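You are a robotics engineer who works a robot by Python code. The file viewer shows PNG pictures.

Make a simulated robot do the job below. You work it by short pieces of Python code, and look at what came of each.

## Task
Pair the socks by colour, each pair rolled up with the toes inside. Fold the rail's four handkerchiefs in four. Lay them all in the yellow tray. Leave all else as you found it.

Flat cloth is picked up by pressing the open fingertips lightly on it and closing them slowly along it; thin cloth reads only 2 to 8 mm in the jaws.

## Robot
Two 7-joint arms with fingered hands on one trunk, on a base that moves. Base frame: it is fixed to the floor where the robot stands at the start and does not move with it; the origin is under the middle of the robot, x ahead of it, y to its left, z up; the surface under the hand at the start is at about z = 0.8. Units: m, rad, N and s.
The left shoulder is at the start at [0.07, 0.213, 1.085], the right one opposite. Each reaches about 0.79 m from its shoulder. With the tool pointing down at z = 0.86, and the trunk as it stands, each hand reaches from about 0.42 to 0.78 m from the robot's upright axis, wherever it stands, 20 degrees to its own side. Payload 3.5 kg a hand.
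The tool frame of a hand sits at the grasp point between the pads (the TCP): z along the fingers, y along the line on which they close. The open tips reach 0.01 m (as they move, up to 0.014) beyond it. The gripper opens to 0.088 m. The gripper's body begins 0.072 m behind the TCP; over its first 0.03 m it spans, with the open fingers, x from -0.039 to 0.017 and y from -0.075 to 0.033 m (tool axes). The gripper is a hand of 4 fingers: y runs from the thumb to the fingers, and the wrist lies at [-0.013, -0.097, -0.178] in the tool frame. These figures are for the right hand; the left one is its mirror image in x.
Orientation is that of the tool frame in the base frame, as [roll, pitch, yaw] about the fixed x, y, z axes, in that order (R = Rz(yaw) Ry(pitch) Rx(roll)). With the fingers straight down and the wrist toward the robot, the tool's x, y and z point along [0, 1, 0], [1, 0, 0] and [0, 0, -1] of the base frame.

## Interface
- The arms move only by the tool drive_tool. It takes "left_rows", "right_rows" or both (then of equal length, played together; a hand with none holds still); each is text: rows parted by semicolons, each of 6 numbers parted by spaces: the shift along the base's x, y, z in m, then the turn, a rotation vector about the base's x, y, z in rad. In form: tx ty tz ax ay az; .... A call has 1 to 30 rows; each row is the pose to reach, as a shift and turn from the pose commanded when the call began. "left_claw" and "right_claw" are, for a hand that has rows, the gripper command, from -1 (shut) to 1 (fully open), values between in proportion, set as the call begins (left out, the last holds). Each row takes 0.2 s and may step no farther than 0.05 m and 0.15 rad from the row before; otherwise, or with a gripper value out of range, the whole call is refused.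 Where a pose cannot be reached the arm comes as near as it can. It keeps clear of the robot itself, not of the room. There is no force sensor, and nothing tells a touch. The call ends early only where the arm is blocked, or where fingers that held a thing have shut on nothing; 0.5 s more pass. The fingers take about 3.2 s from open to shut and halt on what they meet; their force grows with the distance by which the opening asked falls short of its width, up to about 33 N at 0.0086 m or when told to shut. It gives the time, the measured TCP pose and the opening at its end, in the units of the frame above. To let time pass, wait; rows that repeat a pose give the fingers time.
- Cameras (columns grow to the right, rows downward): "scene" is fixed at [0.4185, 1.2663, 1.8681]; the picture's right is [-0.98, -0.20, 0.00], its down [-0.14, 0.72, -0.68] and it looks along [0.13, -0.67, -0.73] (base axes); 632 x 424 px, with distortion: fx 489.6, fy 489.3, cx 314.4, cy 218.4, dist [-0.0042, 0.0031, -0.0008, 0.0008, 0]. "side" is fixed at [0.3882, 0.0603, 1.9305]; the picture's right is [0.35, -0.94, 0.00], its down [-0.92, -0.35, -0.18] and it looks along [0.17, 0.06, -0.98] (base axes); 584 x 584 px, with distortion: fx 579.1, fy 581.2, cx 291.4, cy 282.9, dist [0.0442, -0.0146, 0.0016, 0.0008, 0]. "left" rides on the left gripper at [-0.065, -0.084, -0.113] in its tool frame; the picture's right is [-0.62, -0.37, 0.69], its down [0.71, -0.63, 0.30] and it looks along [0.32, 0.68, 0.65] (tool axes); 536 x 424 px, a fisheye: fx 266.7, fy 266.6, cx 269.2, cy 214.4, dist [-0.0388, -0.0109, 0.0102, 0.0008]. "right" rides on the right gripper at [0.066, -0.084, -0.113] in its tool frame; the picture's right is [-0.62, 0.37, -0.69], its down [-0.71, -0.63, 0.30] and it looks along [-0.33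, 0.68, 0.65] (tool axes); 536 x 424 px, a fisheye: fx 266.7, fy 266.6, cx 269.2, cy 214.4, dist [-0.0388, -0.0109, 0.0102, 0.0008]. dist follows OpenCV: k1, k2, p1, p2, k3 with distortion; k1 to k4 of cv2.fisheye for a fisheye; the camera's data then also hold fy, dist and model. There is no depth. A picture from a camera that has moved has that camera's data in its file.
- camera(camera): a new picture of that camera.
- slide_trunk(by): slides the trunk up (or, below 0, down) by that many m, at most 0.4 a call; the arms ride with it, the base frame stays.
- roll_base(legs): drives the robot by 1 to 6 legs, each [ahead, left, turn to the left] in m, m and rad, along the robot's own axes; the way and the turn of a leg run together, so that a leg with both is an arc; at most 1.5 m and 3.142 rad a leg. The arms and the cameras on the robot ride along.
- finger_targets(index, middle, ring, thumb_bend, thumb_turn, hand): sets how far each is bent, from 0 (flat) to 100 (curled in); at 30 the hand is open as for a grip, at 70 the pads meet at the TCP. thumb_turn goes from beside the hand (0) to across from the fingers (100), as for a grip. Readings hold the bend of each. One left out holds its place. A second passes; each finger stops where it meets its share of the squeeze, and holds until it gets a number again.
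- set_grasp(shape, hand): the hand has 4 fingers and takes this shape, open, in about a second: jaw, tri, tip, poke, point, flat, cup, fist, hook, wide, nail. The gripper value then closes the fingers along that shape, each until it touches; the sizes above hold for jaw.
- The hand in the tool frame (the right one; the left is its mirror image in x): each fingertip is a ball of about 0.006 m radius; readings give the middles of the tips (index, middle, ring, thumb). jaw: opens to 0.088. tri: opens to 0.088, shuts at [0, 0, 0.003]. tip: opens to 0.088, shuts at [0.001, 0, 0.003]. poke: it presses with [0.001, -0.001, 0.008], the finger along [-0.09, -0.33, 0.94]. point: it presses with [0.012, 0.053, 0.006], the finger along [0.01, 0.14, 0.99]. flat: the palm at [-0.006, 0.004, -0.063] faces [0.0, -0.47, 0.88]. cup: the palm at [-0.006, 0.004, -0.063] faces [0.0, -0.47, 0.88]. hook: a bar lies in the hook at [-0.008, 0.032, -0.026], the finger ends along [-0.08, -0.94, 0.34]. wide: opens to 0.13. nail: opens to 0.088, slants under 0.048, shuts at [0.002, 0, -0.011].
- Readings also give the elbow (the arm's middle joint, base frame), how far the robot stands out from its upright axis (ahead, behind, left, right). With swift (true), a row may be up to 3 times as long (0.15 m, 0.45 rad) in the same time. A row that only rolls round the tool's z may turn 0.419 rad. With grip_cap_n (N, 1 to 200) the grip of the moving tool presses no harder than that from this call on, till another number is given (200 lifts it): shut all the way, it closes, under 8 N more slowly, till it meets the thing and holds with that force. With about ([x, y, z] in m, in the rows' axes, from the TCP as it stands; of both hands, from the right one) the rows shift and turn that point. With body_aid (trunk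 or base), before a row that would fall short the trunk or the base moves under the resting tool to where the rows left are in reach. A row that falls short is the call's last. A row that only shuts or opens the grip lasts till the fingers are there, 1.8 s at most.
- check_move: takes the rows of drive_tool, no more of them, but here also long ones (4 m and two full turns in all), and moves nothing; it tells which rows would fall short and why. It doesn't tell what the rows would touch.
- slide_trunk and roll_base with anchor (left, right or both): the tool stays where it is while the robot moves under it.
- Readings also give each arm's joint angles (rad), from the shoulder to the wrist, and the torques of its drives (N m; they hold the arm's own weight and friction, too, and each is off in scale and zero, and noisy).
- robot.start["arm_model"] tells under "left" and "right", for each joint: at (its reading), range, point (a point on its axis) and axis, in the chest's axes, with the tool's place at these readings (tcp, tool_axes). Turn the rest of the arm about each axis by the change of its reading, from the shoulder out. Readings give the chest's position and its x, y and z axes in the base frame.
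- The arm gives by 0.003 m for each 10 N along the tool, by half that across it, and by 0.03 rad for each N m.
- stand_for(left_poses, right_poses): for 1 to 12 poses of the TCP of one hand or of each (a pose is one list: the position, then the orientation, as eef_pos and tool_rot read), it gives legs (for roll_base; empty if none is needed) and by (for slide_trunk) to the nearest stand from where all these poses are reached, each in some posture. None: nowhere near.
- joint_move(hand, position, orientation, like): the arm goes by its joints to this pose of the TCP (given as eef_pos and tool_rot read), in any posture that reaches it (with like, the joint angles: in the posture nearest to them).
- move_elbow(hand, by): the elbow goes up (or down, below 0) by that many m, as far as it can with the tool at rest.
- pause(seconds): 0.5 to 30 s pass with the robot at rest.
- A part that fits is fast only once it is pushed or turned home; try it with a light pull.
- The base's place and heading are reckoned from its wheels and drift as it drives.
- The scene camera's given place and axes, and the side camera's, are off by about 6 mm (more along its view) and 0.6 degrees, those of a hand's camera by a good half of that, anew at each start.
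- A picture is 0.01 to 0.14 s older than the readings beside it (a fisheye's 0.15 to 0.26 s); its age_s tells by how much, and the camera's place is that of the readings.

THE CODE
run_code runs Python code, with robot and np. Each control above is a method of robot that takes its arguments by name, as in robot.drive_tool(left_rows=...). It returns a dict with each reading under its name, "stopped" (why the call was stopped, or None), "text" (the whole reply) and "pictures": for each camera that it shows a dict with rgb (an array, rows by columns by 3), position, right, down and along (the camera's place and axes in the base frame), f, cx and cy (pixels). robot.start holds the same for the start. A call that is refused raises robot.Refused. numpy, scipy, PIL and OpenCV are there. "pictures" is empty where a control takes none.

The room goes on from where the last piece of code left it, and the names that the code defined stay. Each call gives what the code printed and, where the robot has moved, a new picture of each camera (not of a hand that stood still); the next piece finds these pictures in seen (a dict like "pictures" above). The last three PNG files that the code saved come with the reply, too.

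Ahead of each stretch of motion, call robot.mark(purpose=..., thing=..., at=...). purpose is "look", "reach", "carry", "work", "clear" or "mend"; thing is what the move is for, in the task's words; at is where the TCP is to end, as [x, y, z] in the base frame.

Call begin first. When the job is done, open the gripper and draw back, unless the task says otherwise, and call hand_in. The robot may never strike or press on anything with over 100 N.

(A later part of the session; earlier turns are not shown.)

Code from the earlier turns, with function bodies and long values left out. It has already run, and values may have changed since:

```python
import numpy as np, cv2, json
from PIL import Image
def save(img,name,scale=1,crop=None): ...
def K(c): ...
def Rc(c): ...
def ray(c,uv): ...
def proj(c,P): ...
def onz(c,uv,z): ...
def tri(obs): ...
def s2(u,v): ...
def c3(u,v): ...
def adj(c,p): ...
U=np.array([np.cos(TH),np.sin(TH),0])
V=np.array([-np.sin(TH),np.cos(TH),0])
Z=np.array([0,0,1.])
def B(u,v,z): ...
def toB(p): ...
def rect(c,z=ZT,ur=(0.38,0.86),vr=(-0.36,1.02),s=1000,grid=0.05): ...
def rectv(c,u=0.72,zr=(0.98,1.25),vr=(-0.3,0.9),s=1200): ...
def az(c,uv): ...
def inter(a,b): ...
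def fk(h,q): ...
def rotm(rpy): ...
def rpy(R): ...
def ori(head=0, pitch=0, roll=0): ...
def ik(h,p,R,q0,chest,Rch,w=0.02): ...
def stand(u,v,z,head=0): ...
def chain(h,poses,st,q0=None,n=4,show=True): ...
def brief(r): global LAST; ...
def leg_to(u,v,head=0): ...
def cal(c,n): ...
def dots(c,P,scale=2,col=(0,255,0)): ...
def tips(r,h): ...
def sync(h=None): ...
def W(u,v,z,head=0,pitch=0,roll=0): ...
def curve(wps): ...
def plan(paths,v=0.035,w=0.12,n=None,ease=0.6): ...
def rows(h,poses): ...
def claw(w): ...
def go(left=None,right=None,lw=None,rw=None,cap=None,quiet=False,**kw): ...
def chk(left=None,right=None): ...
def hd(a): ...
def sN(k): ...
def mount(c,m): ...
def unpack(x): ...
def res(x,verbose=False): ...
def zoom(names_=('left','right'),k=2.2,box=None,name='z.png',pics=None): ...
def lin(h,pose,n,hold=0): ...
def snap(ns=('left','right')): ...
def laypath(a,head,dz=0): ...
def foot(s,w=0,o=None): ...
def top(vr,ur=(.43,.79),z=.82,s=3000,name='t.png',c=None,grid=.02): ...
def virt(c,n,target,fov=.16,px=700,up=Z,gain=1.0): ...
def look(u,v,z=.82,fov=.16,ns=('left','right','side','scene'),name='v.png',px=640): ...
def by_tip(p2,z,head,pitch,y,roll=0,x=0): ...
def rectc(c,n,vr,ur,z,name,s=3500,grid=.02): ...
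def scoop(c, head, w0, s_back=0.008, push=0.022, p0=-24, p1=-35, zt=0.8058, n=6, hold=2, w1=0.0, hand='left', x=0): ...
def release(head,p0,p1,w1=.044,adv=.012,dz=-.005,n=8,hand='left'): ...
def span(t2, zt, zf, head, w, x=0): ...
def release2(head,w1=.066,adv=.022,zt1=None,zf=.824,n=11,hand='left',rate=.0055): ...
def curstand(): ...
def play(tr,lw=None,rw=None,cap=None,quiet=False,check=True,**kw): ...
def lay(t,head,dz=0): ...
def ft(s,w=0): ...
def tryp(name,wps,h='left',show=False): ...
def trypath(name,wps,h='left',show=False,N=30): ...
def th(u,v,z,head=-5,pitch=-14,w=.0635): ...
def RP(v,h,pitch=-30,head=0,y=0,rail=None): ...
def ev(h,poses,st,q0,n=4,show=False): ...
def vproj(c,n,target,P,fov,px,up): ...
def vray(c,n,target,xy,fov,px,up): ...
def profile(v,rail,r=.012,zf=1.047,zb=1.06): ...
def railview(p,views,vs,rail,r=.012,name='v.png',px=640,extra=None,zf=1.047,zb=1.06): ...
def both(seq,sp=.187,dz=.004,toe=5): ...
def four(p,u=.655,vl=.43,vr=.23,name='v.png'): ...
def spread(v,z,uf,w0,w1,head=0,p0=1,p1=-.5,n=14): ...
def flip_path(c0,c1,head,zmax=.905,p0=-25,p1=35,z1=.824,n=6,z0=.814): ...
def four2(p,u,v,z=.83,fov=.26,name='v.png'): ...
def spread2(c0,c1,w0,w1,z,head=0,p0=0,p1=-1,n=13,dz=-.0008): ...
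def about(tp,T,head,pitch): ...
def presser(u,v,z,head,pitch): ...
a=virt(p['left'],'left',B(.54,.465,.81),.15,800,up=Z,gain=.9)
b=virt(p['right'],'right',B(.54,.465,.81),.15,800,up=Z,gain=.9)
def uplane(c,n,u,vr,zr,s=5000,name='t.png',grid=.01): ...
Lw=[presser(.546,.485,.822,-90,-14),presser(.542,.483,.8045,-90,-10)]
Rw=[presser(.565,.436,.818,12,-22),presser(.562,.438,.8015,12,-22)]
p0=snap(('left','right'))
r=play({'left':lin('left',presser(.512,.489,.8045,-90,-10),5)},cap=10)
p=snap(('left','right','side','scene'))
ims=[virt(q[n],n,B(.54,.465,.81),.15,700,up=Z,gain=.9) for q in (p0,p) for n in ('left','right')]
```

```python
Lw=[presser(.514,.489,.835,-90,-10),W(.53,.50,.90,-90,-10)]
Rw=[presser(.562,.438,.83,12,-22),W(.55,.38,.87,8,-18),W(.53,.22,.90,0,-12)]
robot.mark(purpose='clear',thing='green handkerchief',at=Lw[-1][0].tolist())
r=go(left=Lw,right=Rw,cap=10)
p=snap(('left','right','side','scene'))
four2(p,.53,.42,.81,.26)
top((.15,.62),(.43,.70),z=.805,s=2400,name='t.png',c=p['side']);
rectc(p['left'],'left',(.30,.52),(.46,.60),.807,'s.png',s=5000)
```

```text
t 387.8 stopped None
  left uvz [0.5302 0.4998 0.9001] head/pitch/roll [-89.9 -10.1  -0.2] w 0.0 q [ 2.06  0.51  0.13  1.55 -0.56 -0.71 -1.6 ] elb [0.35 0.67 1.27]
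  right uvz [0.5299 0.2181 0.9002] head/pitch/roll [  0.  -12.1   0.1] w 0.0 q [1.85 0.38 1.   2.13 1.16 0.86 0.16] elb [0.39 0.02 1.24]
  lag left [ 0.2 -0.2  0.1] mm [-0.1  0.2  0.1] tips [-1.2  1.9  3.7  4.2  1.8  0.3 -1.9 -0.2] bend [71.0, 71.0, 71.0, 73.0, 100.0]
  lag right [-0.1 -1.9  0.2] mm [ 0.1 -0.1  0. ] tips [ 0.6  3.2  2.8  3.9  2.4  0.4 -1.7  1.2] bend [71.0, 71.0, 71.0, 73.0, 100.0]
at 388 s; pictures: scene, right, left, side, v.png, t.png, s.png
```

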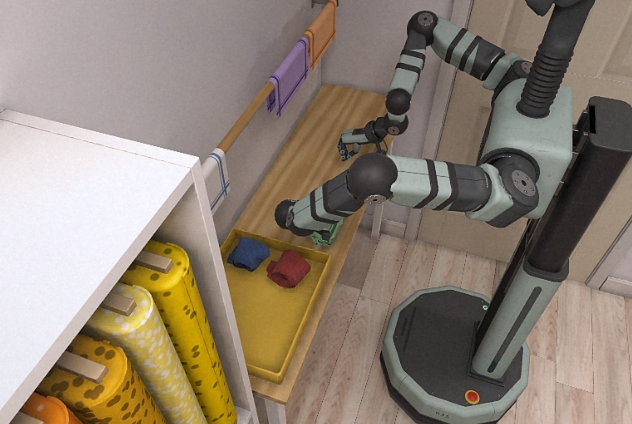

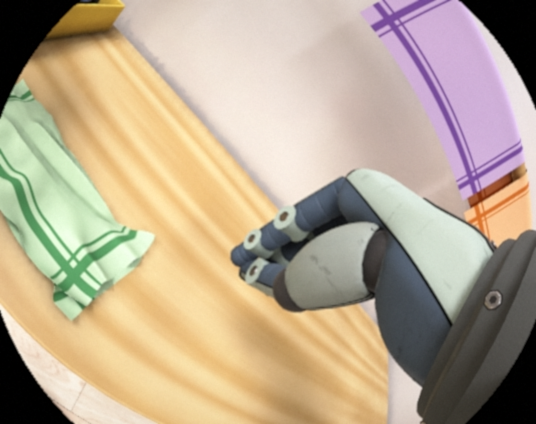

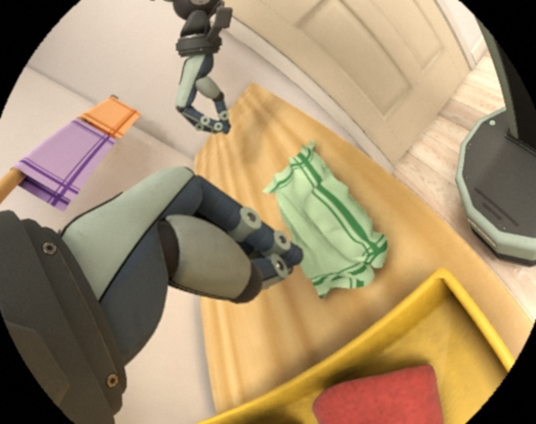

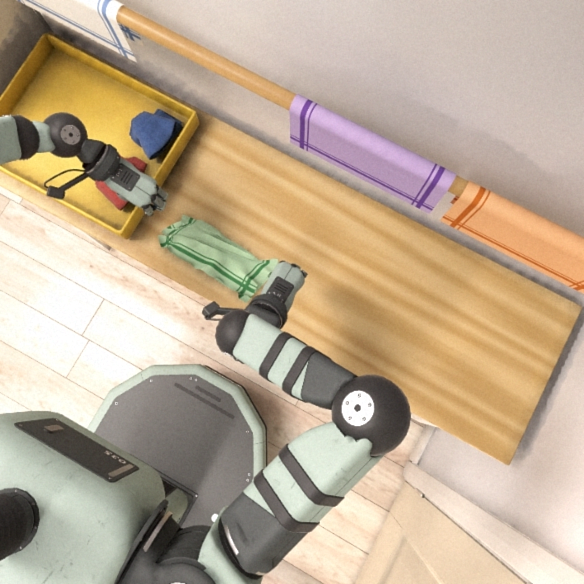

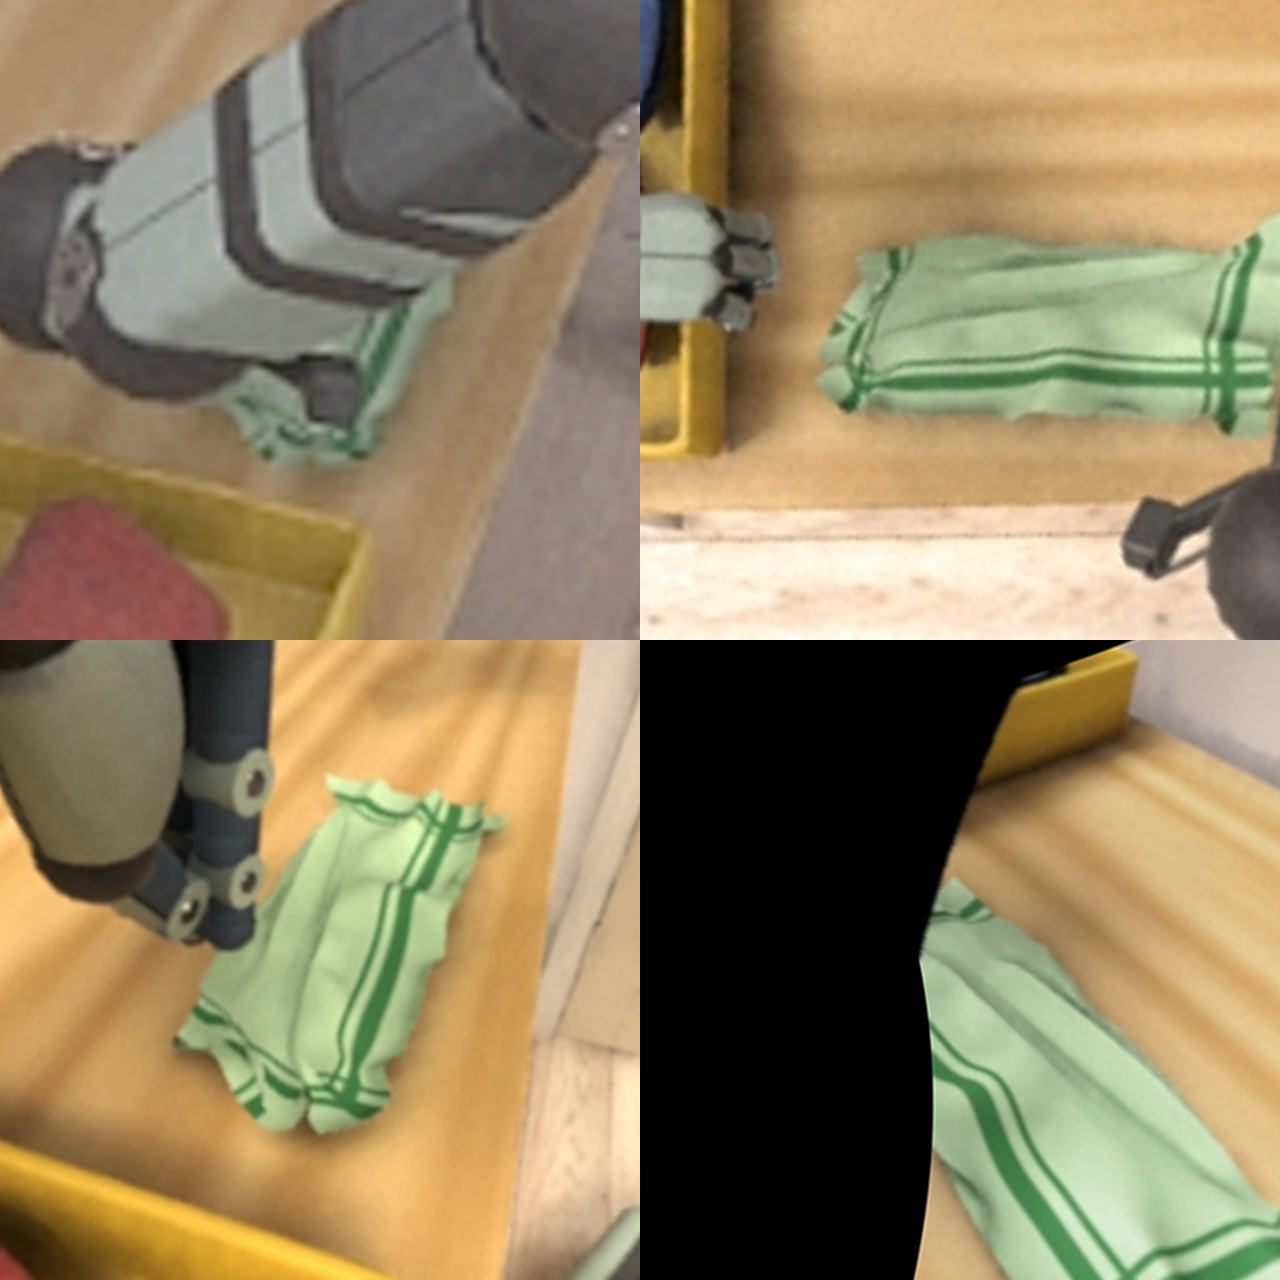

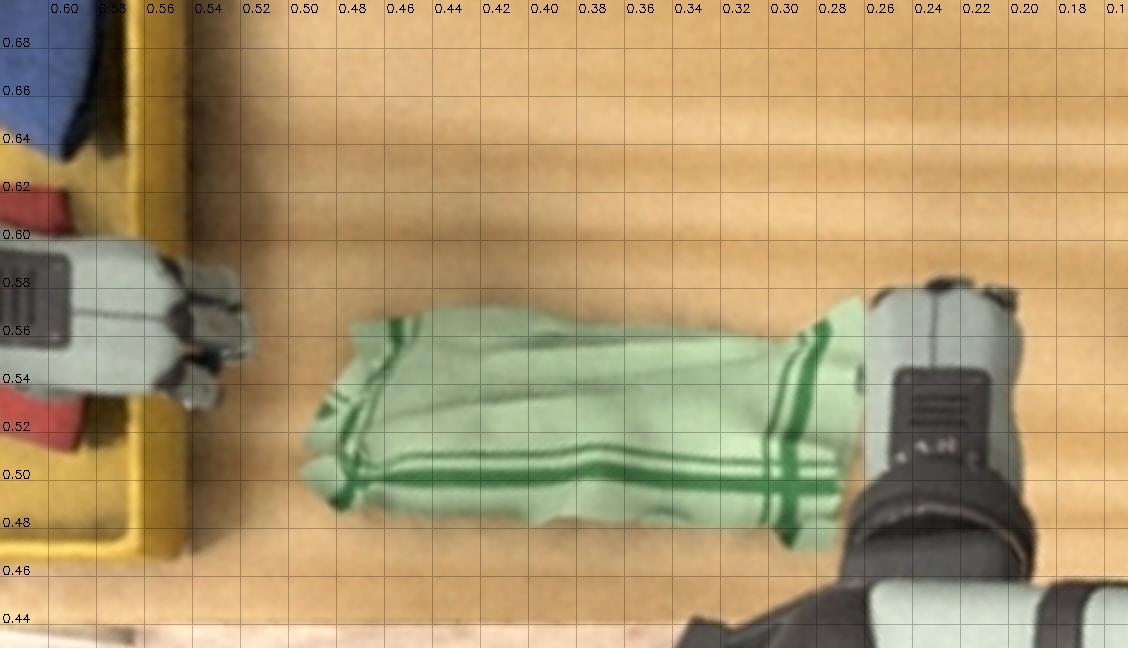

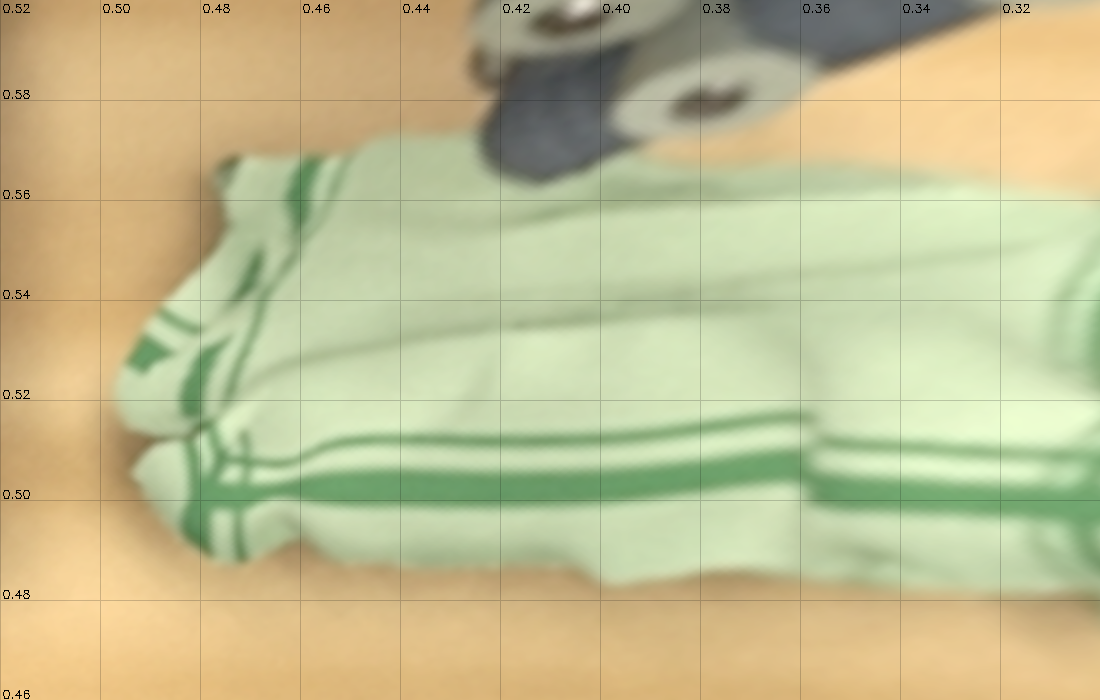

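```python
g=W(.521,.381,.822,-90,-2)
Lw=[W(.524,.41,.872,-90,-4),W(.521,.381,.845,-90,-2),g]
trypath('L',Lw,'left')
robot.mark(purpose='reach',thing='green handkerchief',at=g[0].tolist())
r=go(left=Lw,lw=.06,cap=10,n=11)
print(np.round(toB(tips(r,'left')),4)); print(np.round(r['left_fingertips'],4))
p=snap(('left','right','side','scene'))
four2(p,.53,.38,.81,.26)
```

```text
L : every row is in reach
t 390.6 stopped None
  left uvz [0.5203 0.3802 0.8224] head/pitch/roll [-90.   -2.2  -0.2] w 0.0626 q [ 1.89  0.17  0.25  1.54 -0.42 -0.38 -1.49] elb [0.4  0.58 1.24]
  right uvz [0.5305 0.2179 0.8996] head/pitch/roll [ -0.1 -12.1   0. ] w 0.0 q [1.85 0.38 1.   2.13 1.16 0.86 0.16] elb [0.39 0.02 1.24]
  lag left [-0.7 -0.8  0.4] mm [-0.2  0.2 -0. ] tips [ 35.6   3.8  35.5   2.1  36.   -0.4 -37.5   3.3] bend [43.0, 42.0, 43.0, 41.0, 99.0]
[[0.5154 0.3445 0.82  ]
 [0.529  0.3446 0.8216]
 [0.543  0.3442 0.8241]
 [0.5204 0.4176 0.8177]]
[[-0.0049  0.0356  0.0038]
 [ 0.0087  0.0355  0.0021]
 [ 0.0227  0.036  -0.0004]
 [ 0.0001 -0.0375  0.0033]]
at 391 s; pictures: scene, left, side, v.png
```

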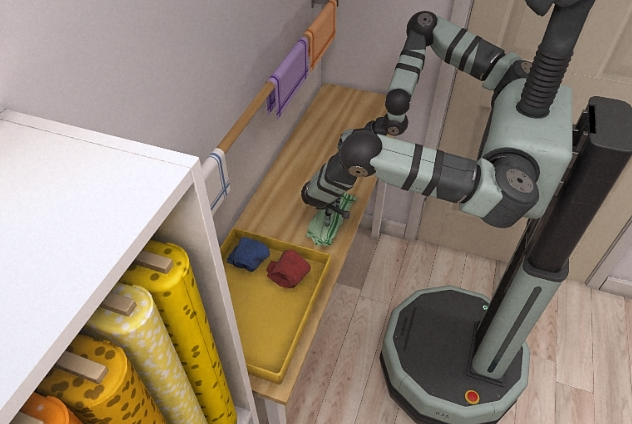

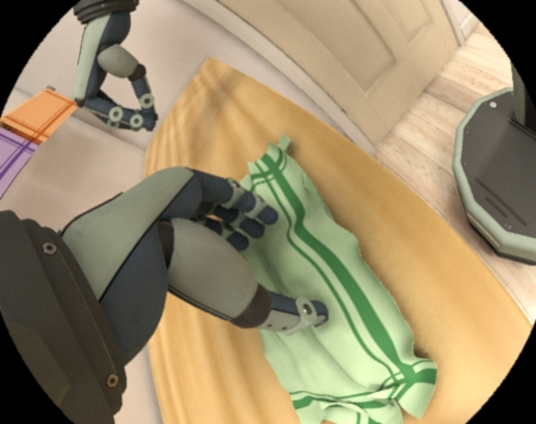

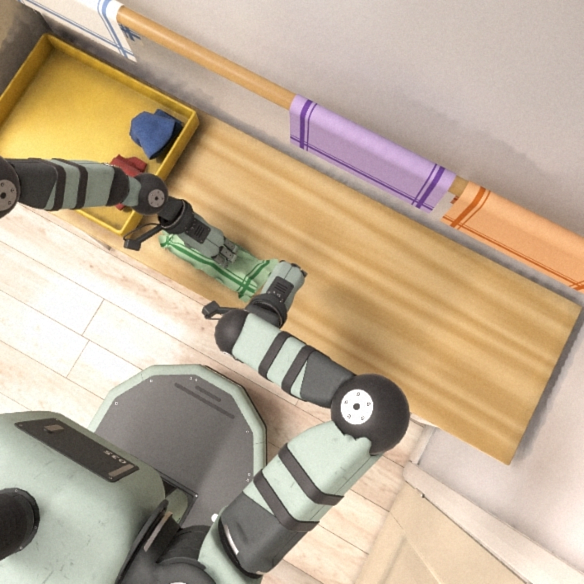

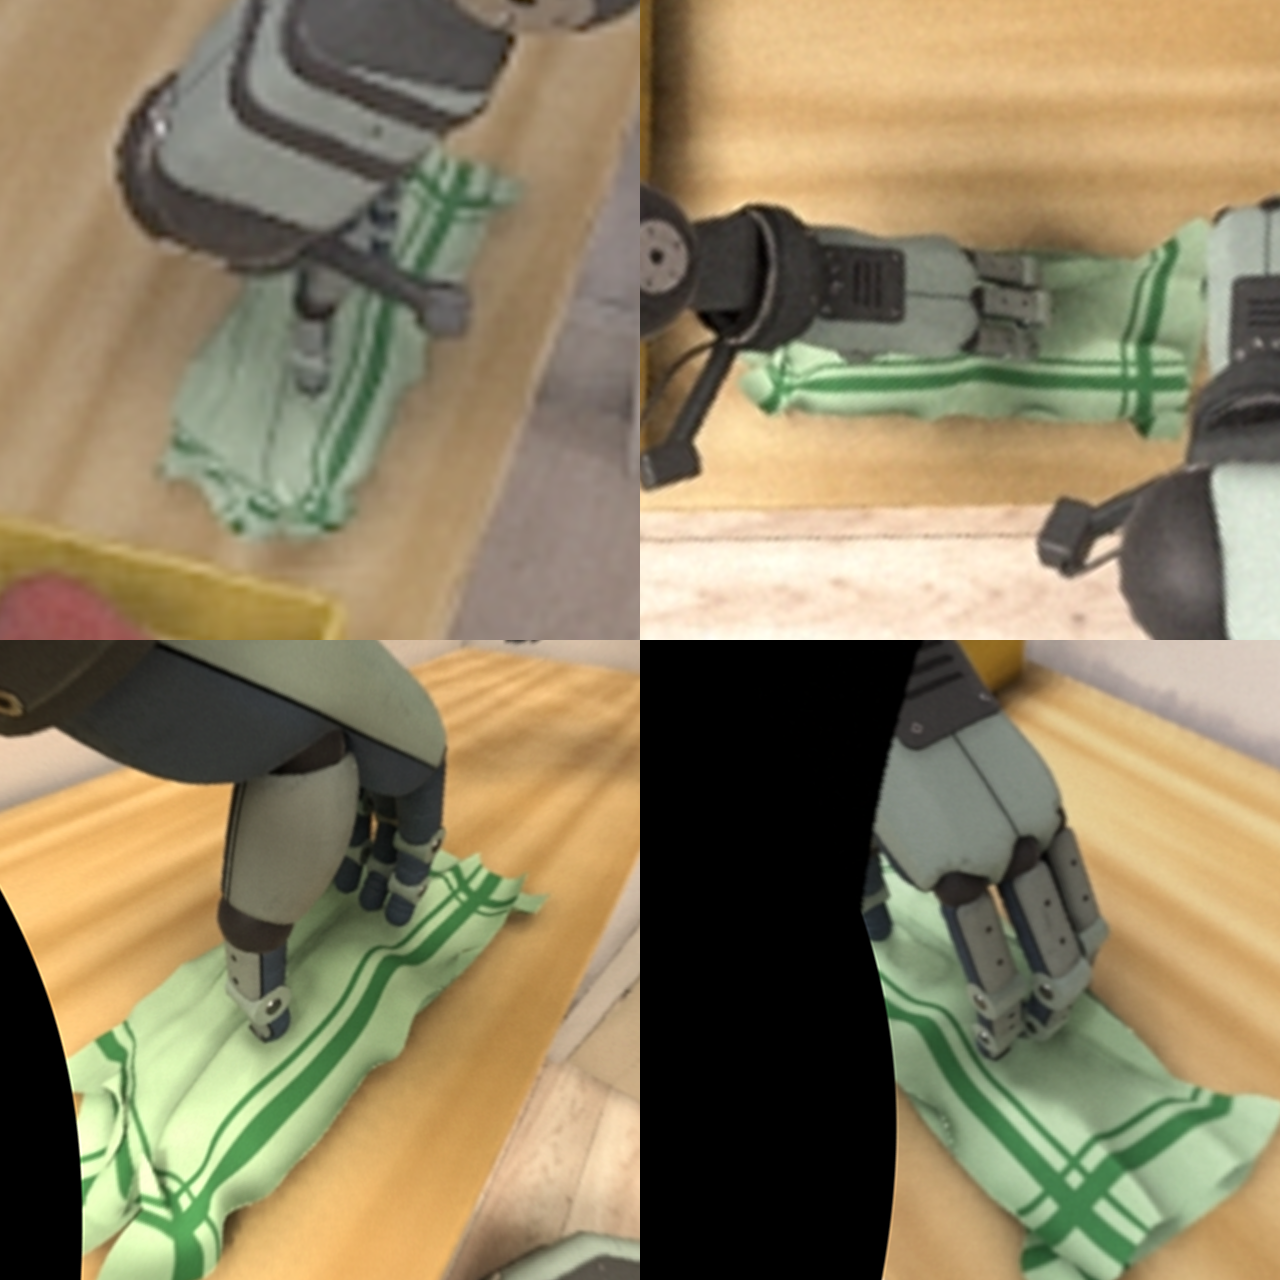

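```python
g=W(.522,.381,.8095,-90,-1)
robot.mark(purpose='work',thing='green handkerchief',at=g[0].tolist())
r=play({'left':lin('left',g,2,1)},cap=10)
r=play({'left':lin('left',g,1,5)},lw=.03,cap=10)
print(np.round(toB(tips(r,'left')),4))
p=snap(('left','right','side','scene'))
four2(p,.53,.38,.81,.24)
```

```text
t 391.7 stopped None
  left uvz [0.5224 0.3806 0.8115] head/pitch/roll [-90.   -0.9  -0.1] w 0.0528 q [ 1.86  0.15  0.25  1.52 -0.41 -0.37 -1.49] elb [0.4  0.57 1.23]
  right uvz [0.5302 0.2182 0.8997] head/pitch/roll [ -0.  -12.1   0. ] w 0.0 q [1.85 0.38 1.   2.13 1.16 0.86 0.15] elb [0.39 0.02 1.24]
  lag left [ 0.4 -0.4  2. ] mm [0.1 0.1 0. ] tips [ 30.4   4.2  33.9   2.7  31.6  -0.7 -30.5   2.9] bend [47.0, 45.0, 47.0, 46.0, 99.0]
t 393.3 stopped None
  left uvz [0.5219 0.38   0.8103] head/pitch/roll [-90.   -1.1  -0.2] w 0.0214 q [ 1.86  0.15  0.25  1.51 -0.41 -0.37 -1.49] elb [0.4  0.57 1.23]
  right uvz [0.5305 0.2178 0.8997] head/pitch/roll [ -0.1 -12.1   0. ] w 0.0 q [1.85 0.38 1.   2.13 1.16 0.86 0.15] elb [0.39 0.02 1.24]
  lag left [-0.1 -1.   0.8] mm [-0.1  0.2  0. ] tips [ 15.1   2.9  16.2   2.9  11.6   1.3 -14.1   2.5] bend [62.0, 61.0, 65.0, 61.0, 100.0]
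[[0.5165 0.3649 0.8077]
 [0.5308 0.3638 0.8077]
 [0.5443 0.3684 0.8091]
 [0.5211 0.3941 0.8075]]
at 393 s; pictures: scene, left, side, v.png
```

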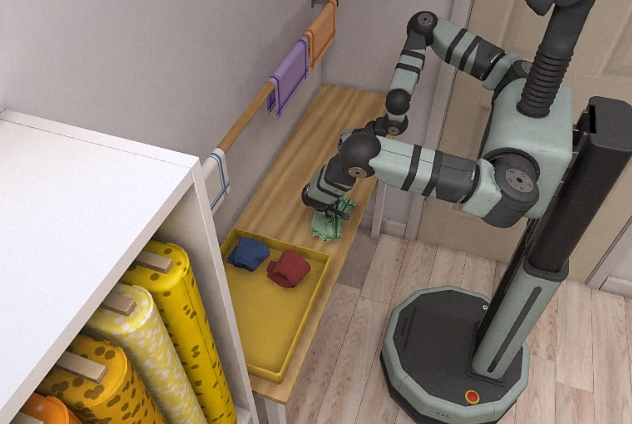

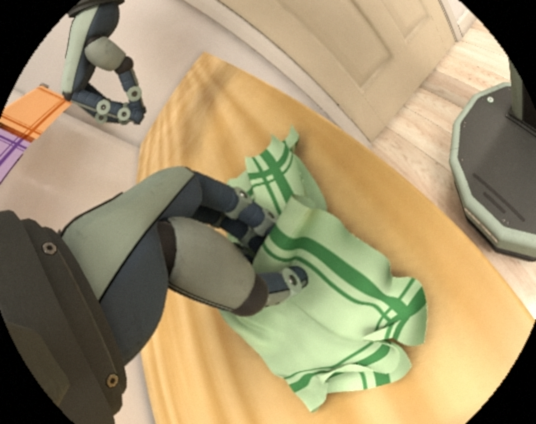

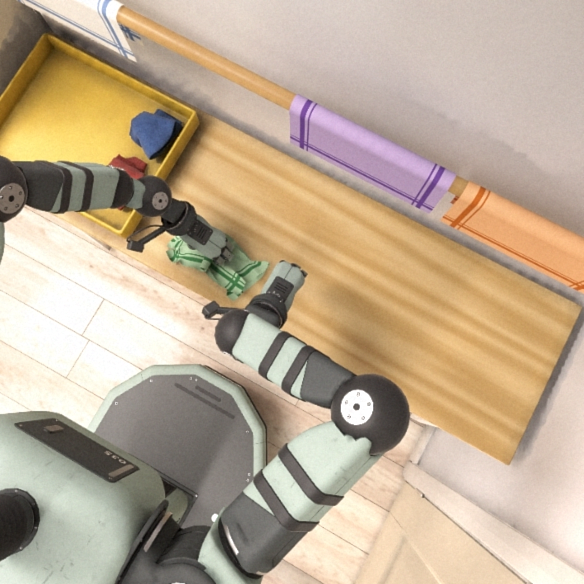

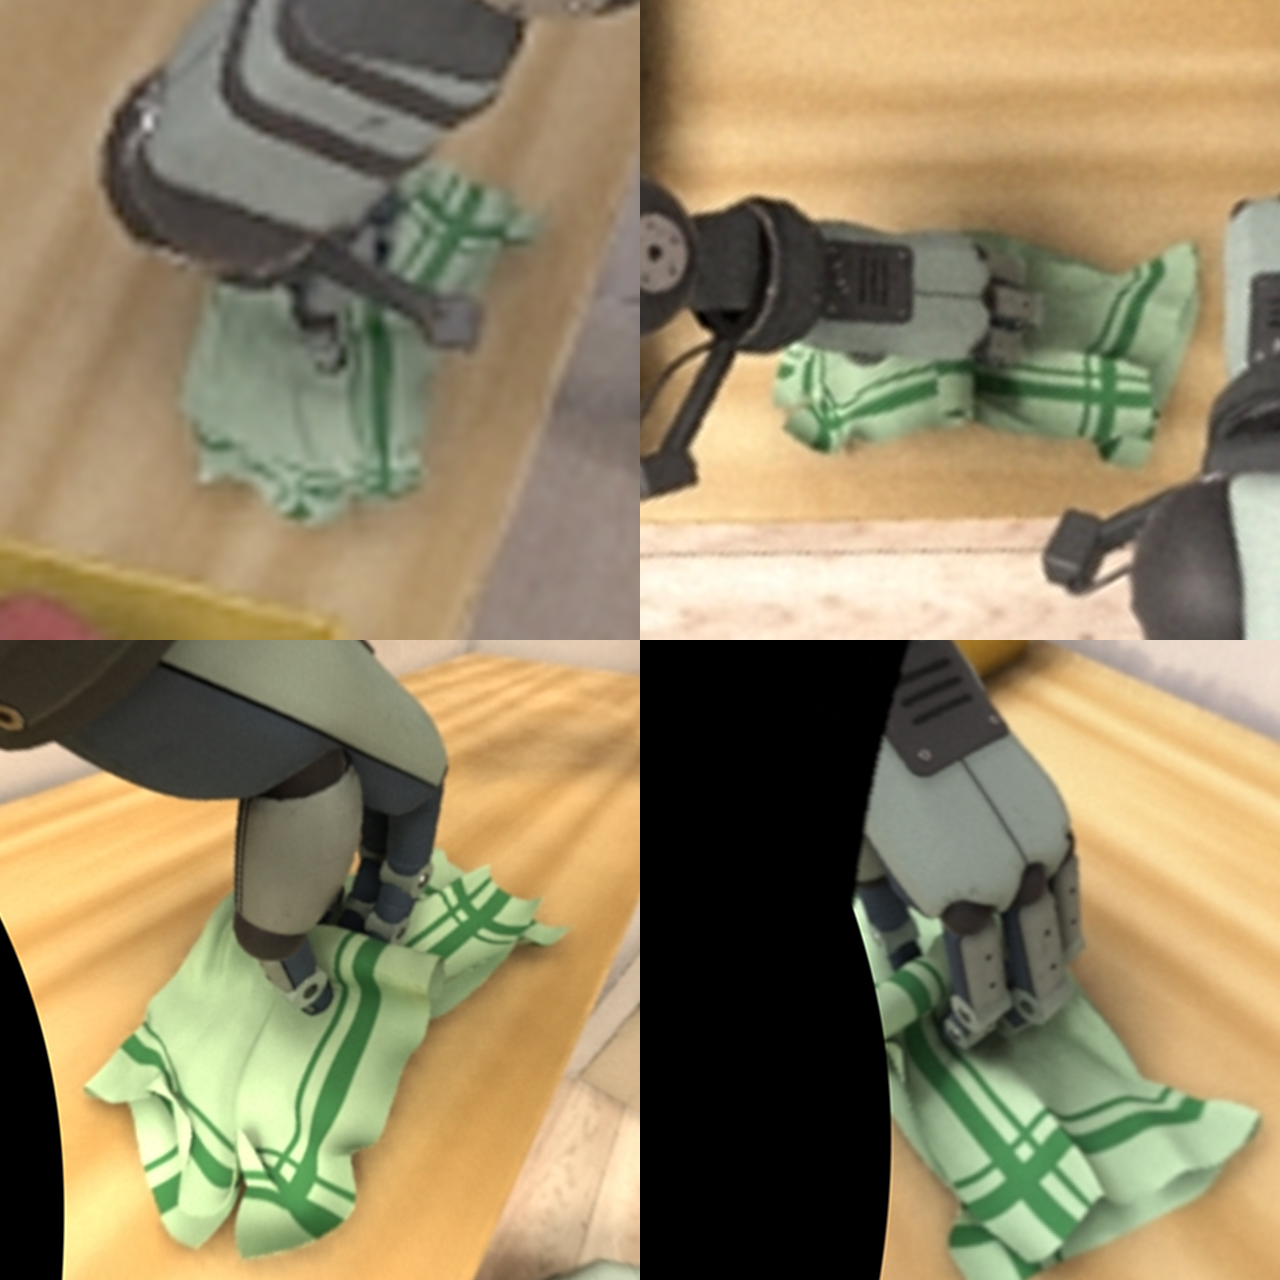

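```python
r=play({'left':lin('left',W(.522,.381,.8100,-90,-1),1,5)},lw=0,cap=10)
p0=snap(('left','right','side','scene'))
g=W(.522,.381,.875,-90,-1)
r=play({'left':lin('left',g,5)},cap=10)
print(np.round(toB(tips(r,'left')),4))
p=snap(('left','right','side','scene'))
four2(p0,.53,.38,.81,.24,name='s.png')
four2(p,.53,.38,.84,.26)
```

```text
t 396.0 stopped None
  left uvz [0.522  0.3805 0.8098] head/pitch/roll [-90.   -1.1  -0.2] w 0.0085 q [ 1.86  0.15  0.25  1.51 -0.41 -0.37 -1.49] elb [0.4  0.57 1.23]
  right uvz [0.5305 0.2178 0.8996] head/pitch/roll [ -0.1 -12.1   0. ] w 0.0 q [1.85 0.38 1.   2.13 1.16 0.86 0.16] elb [0.39 0.02 1.24]
  lag left [-0.  -0.5 -0.2] mm [-0.1  0.2  0. ] tips [ 8.   1.5  7.6  2.1  5.4  0.7 -3.5 -0.1] bend [70.0, 70.0, 70.0, 67.0, 100.0]
t 397.8 stopped None
  left uvz [0.5213 0.3811 0.8755] head/pitch/roll [-90.   -1.1  -0.2] w 0.0085 q [ 2.05  0.19  0.27  1.64 -0.37 -0.42 -1.45] elb [0.38 0.58 1.28]
  right uvz [0.5305 0.2178 0.8997] head/pitch/roll [ -0.1 -12.1   0. ] w 0.0 q [1.85 0.38 1.   2.13 1.16 0.86 0.16] elb [0.39 0.02 1.24]
  lag left [-0.7  0.1  0.5] mm [-0.1  0.2  0. ] tips [ 8.   1.5  7.6  2.1  5.4  0.7 -3.5 -0.1] bend [70.0, 70.0, 70.0, 67.0, 100.0]
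[[0.5157 0.373  0.8742]
 [0.5302 0.3734 0.8735]
 [0.5449 0.3757 0.8748]
 [0.5199 0.3846 0.8755]]
at 398 s; pictures: scene, left, side, s.png, v.png
```

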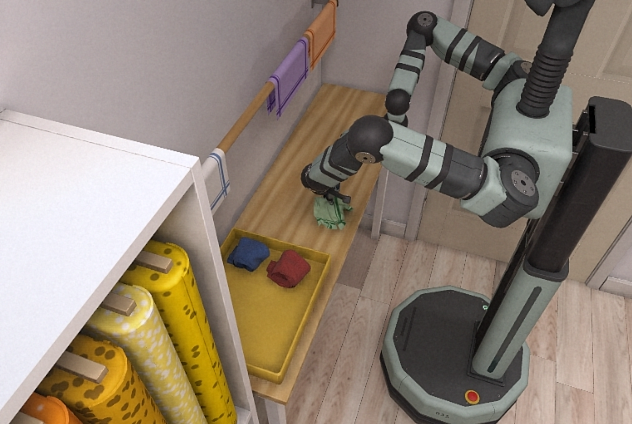

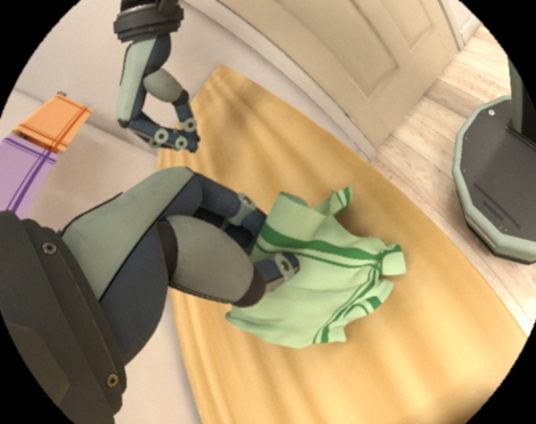

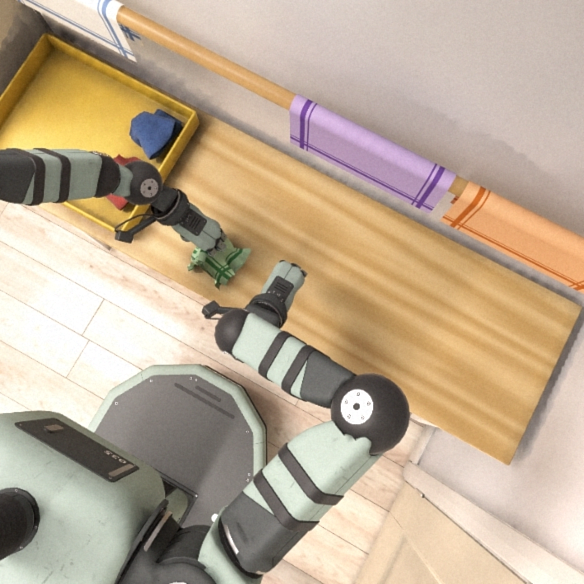

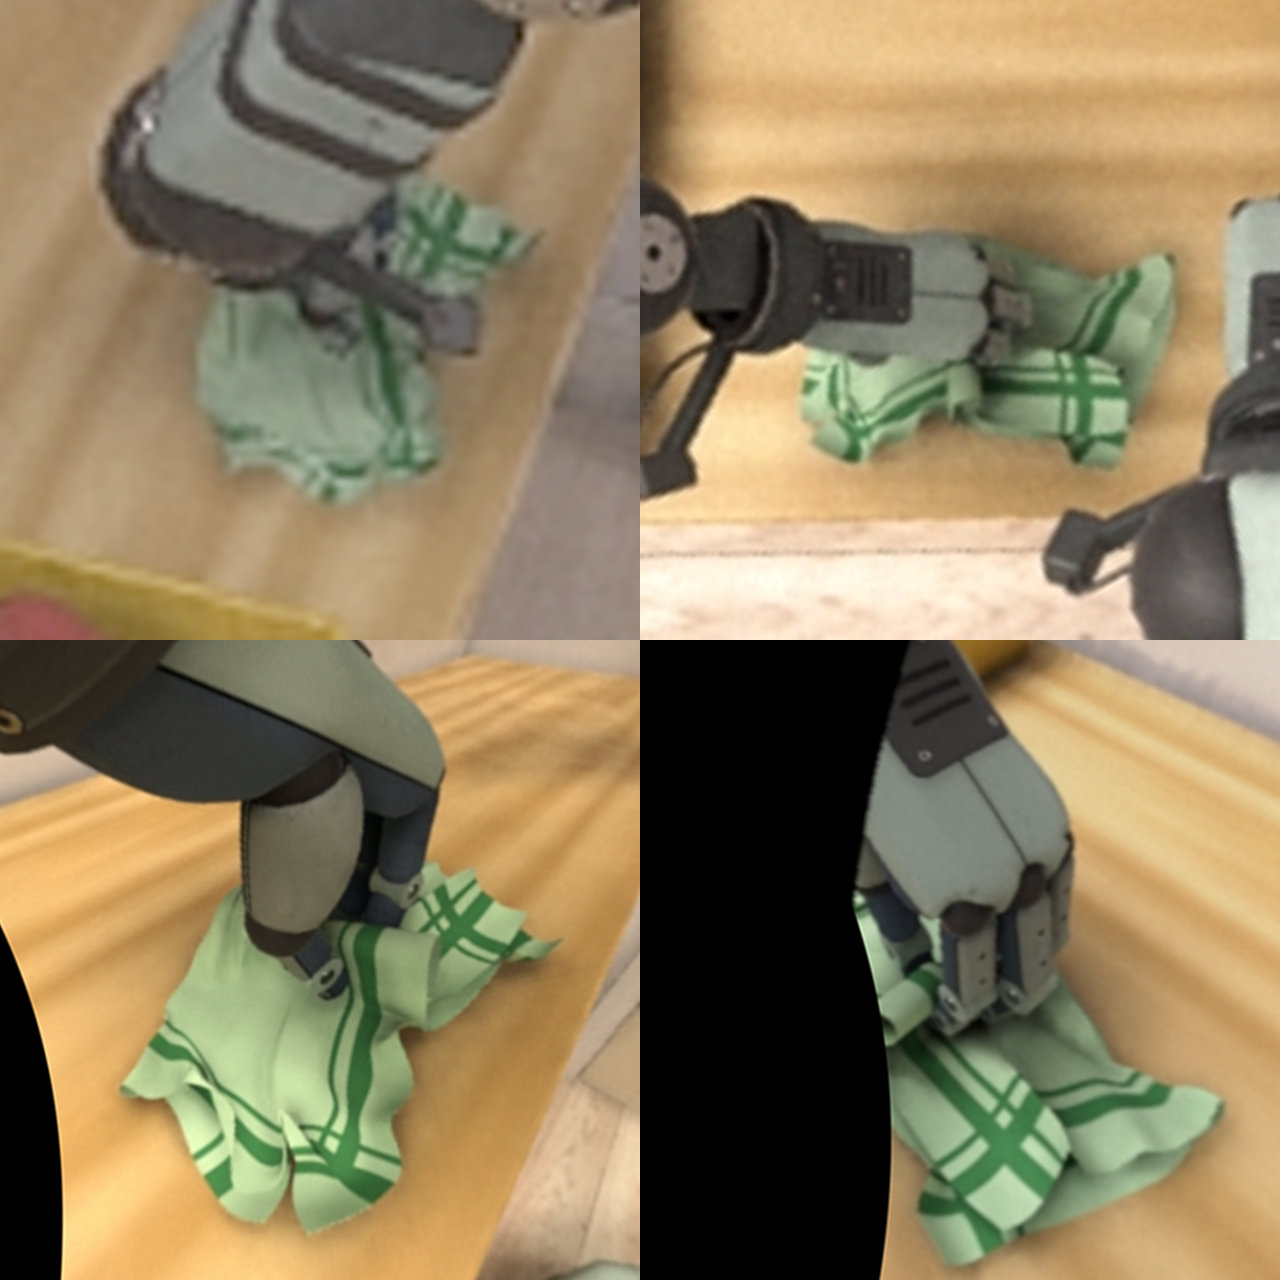

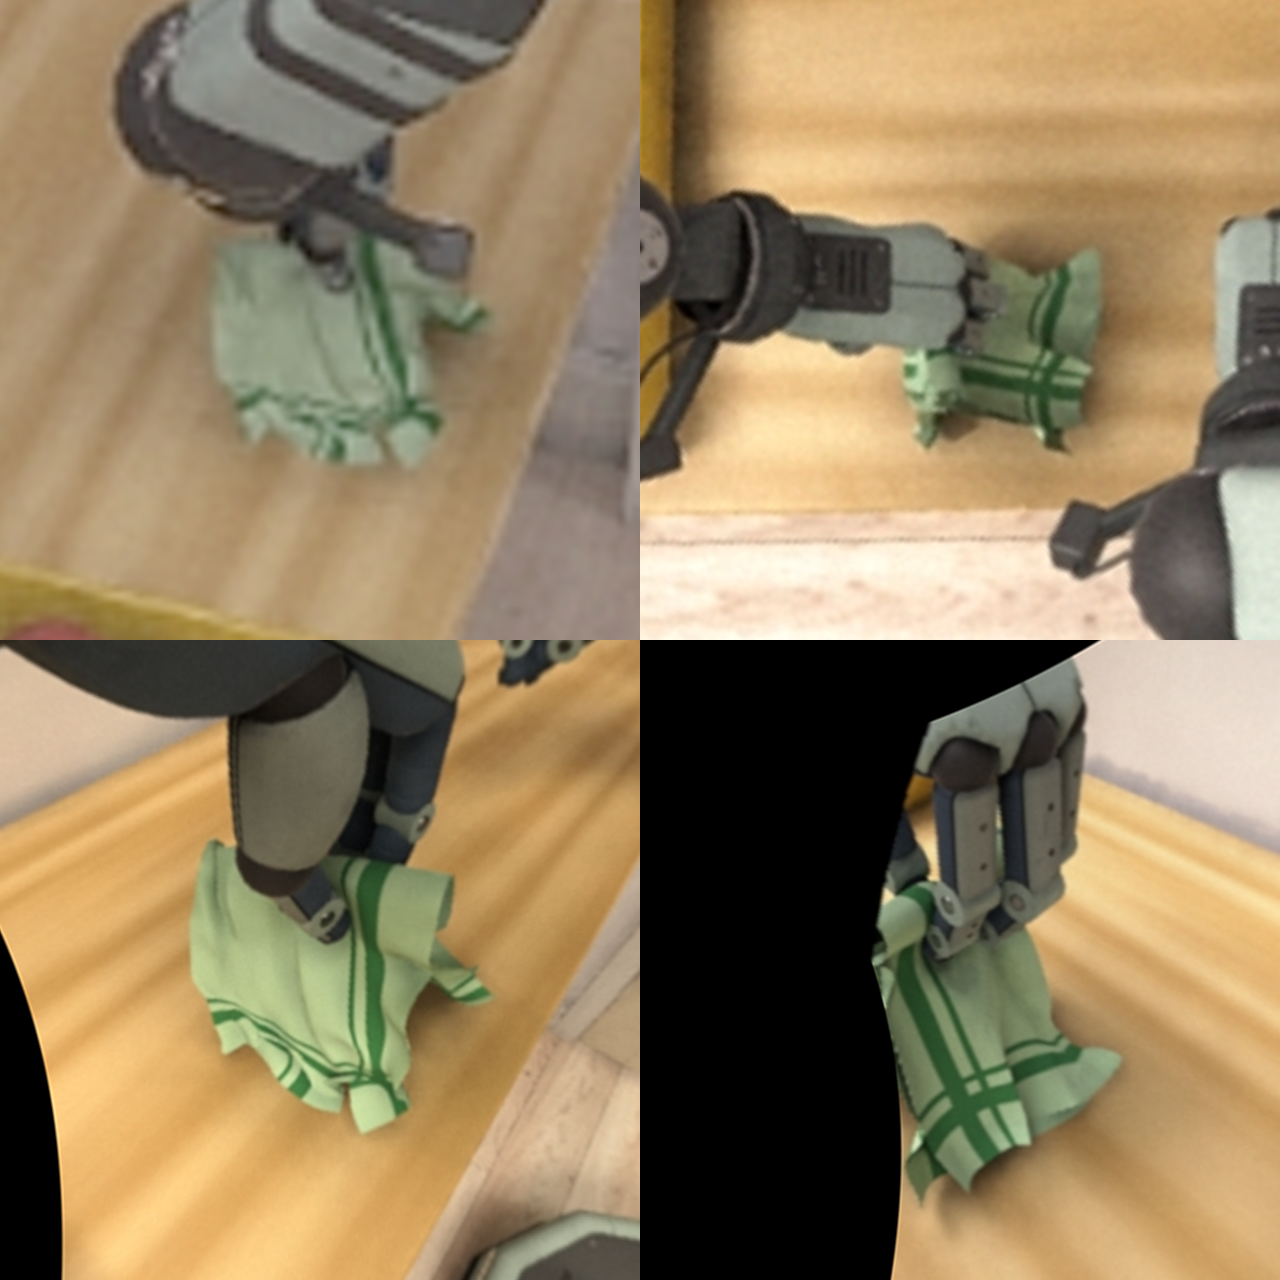

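```python
carry=[W(.505,.41,.93,-80,-2),W(.45,.52,.955,-50,-4),W(.405,.64,.945,-18,-4),W(.405,.70,.905,0,0)]
lay=[W(.46,.70,.875,0,6),W(.52,.70,.855,0,12),W(.58,.70,.832,0,14),W(.66,.70,.822,0,12)]
trypath('carry+lay',carry+lay,'left',show=True)
for u_,v_,hd_,pt in [(.69,.70,0,0),(.69,.83,0,0),(.68,.83,10,-10),(.58,.83,0,10)]:
    trypath(str((u_,v_,hd_,pt)),carry+[W(u_,v_,.815,hd_,pt)],'left')
```

```text
carry+lay : every row is in reach
left [0.505 0.41  0.93 ] err 0.0000 [ 2.26  0.3   0.23  1.87 -0.33 -0.34 -1.37] elbow [0.35 0.61 1.33] wrist [0.5  0.51 1.1 ]
left [0.45  0.52  0.955] err 0.0000 [ 2.63  0.6  -0.11  2.3  -0.25 -0.01 -1.31] elbow [0.25 0.7  1.37] wrist [0.39 0.61 1.13]
left [0.405 0.64  0.945] err 0.0001 [ 2.94  0.73 -0.63  2.45 -0.25  0.22 -1.25] elbow [0.18 0.74 1.37] wrist [0.31 0.69 1.12]
left [0.405 0.7   0.905] err 0.0000 [ 2.82  0.79 -0.63  2.34 -0.18  0.35 -1.02] elbow [0.2  0.75 1.35] wrist [0.31 0.71 1.08]
left [0.46  0.7   0.875] err 0.0000 [ 2.51  0.75 -0.29  2.09 -0.01  0.23 -0.8 ] elbow [0.26 0.74 1.33] wrist [0.38 0.71 1.06]
left [0.52  0.7   0.855] err 0.0000 [ 2.26  0.64 -0.08  1.79  0.08  0.01 -0.64] elbow [0.31 0.71 1.3 ] wrist [0.46 0.71 1.05]
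left [0.58  0.7   0.832] err 0.0000 [ 2.03  0.55  0.05  1.45  0.08 -0.17 -0.57] elbow [0.35 0.69 1.26] wrist [0.53 0.71 1.03]
left [0.66  0.7   0.822] err 0.0001 [ 1.78  0.46  0.16  0.98  0.06 -0.38 -0.5 ] elbow [0.38 0.66 1.2 ] wrist [0.6  0.71 1.02]
(0.69, 0.7, 0, 0) : every row is in reach
(0.69, 0.83, 0, 0) : left hand would fall short: row 30 (row 30: the arm is stretched; short by 0.009 m and 0.0 rad; the last pose is in reach with the trunk moved by -0.05 m; with body_aid the robot looks for a place fro
(0.68, 0.83, 10, -10) : every row is in reach
(0.58, 0.83, 0, 10) : every row is in reach
at 402 s; pictures: scene, side
```

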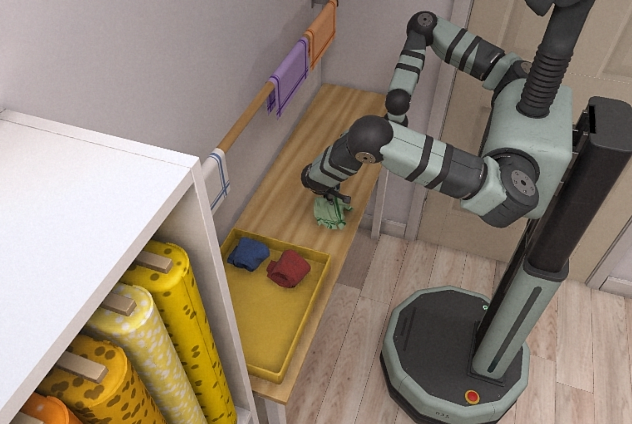

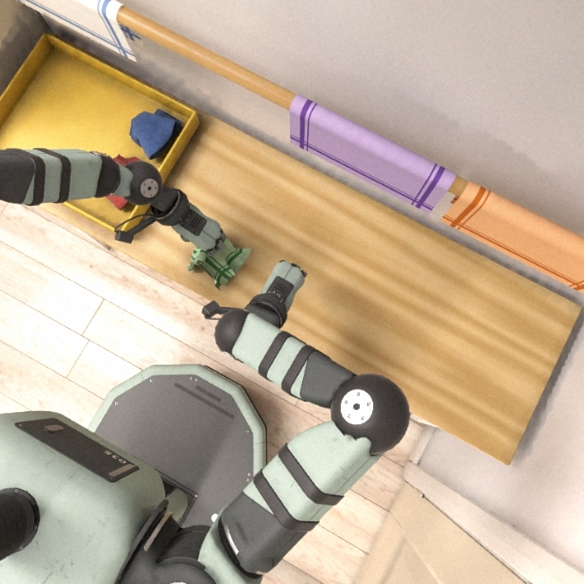

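```python
carry=[W(.505,.41,.93,-80,-2),W(.455,.52,.95,-50,-4),W(.42,.64,.94,-18,-4),W(.42,.70,.915,0,0)]
robot.mark(purpose='carry',thing='green handkerchief',at=W(.66,.70,.822)[0].tolist())
r=go(left=carry,cap=10,v=.16)
p=snap(('left','right','side','scene'))
four2(p,.42,.71,.88,.26)
```

```text
t 407.3 stopped None
  left uvz [0.4199 0.6995 0.9144] head/pitch/roll [-0.2  0.   0. ] w 0.0077 q [ 2.67  0.6  -0.64  2.32 -0.37  0.33 -0.92] elb [0.24 0.71 1.37]
  right uvz [0.5305 0.219  0.8995] head/pitch/roll [ -0.1 -12.1  -0.1] w 0.0 q [1.85 0.38 1.   2.12 1.16 0.86 0.15] elb [0.39 0.02 1.24]
  lag left [-0.1 -0.5 -0.6] mm [ 0.   0.  -0.2] tips [ 8.4  2.5  7.6  2.1  4.4  0.  -3.5 -0.1] bend [69.0, 70.0, 71.0, 67.0, 100.0]
at 407 s; pictures: scene, left, side, v.png
```

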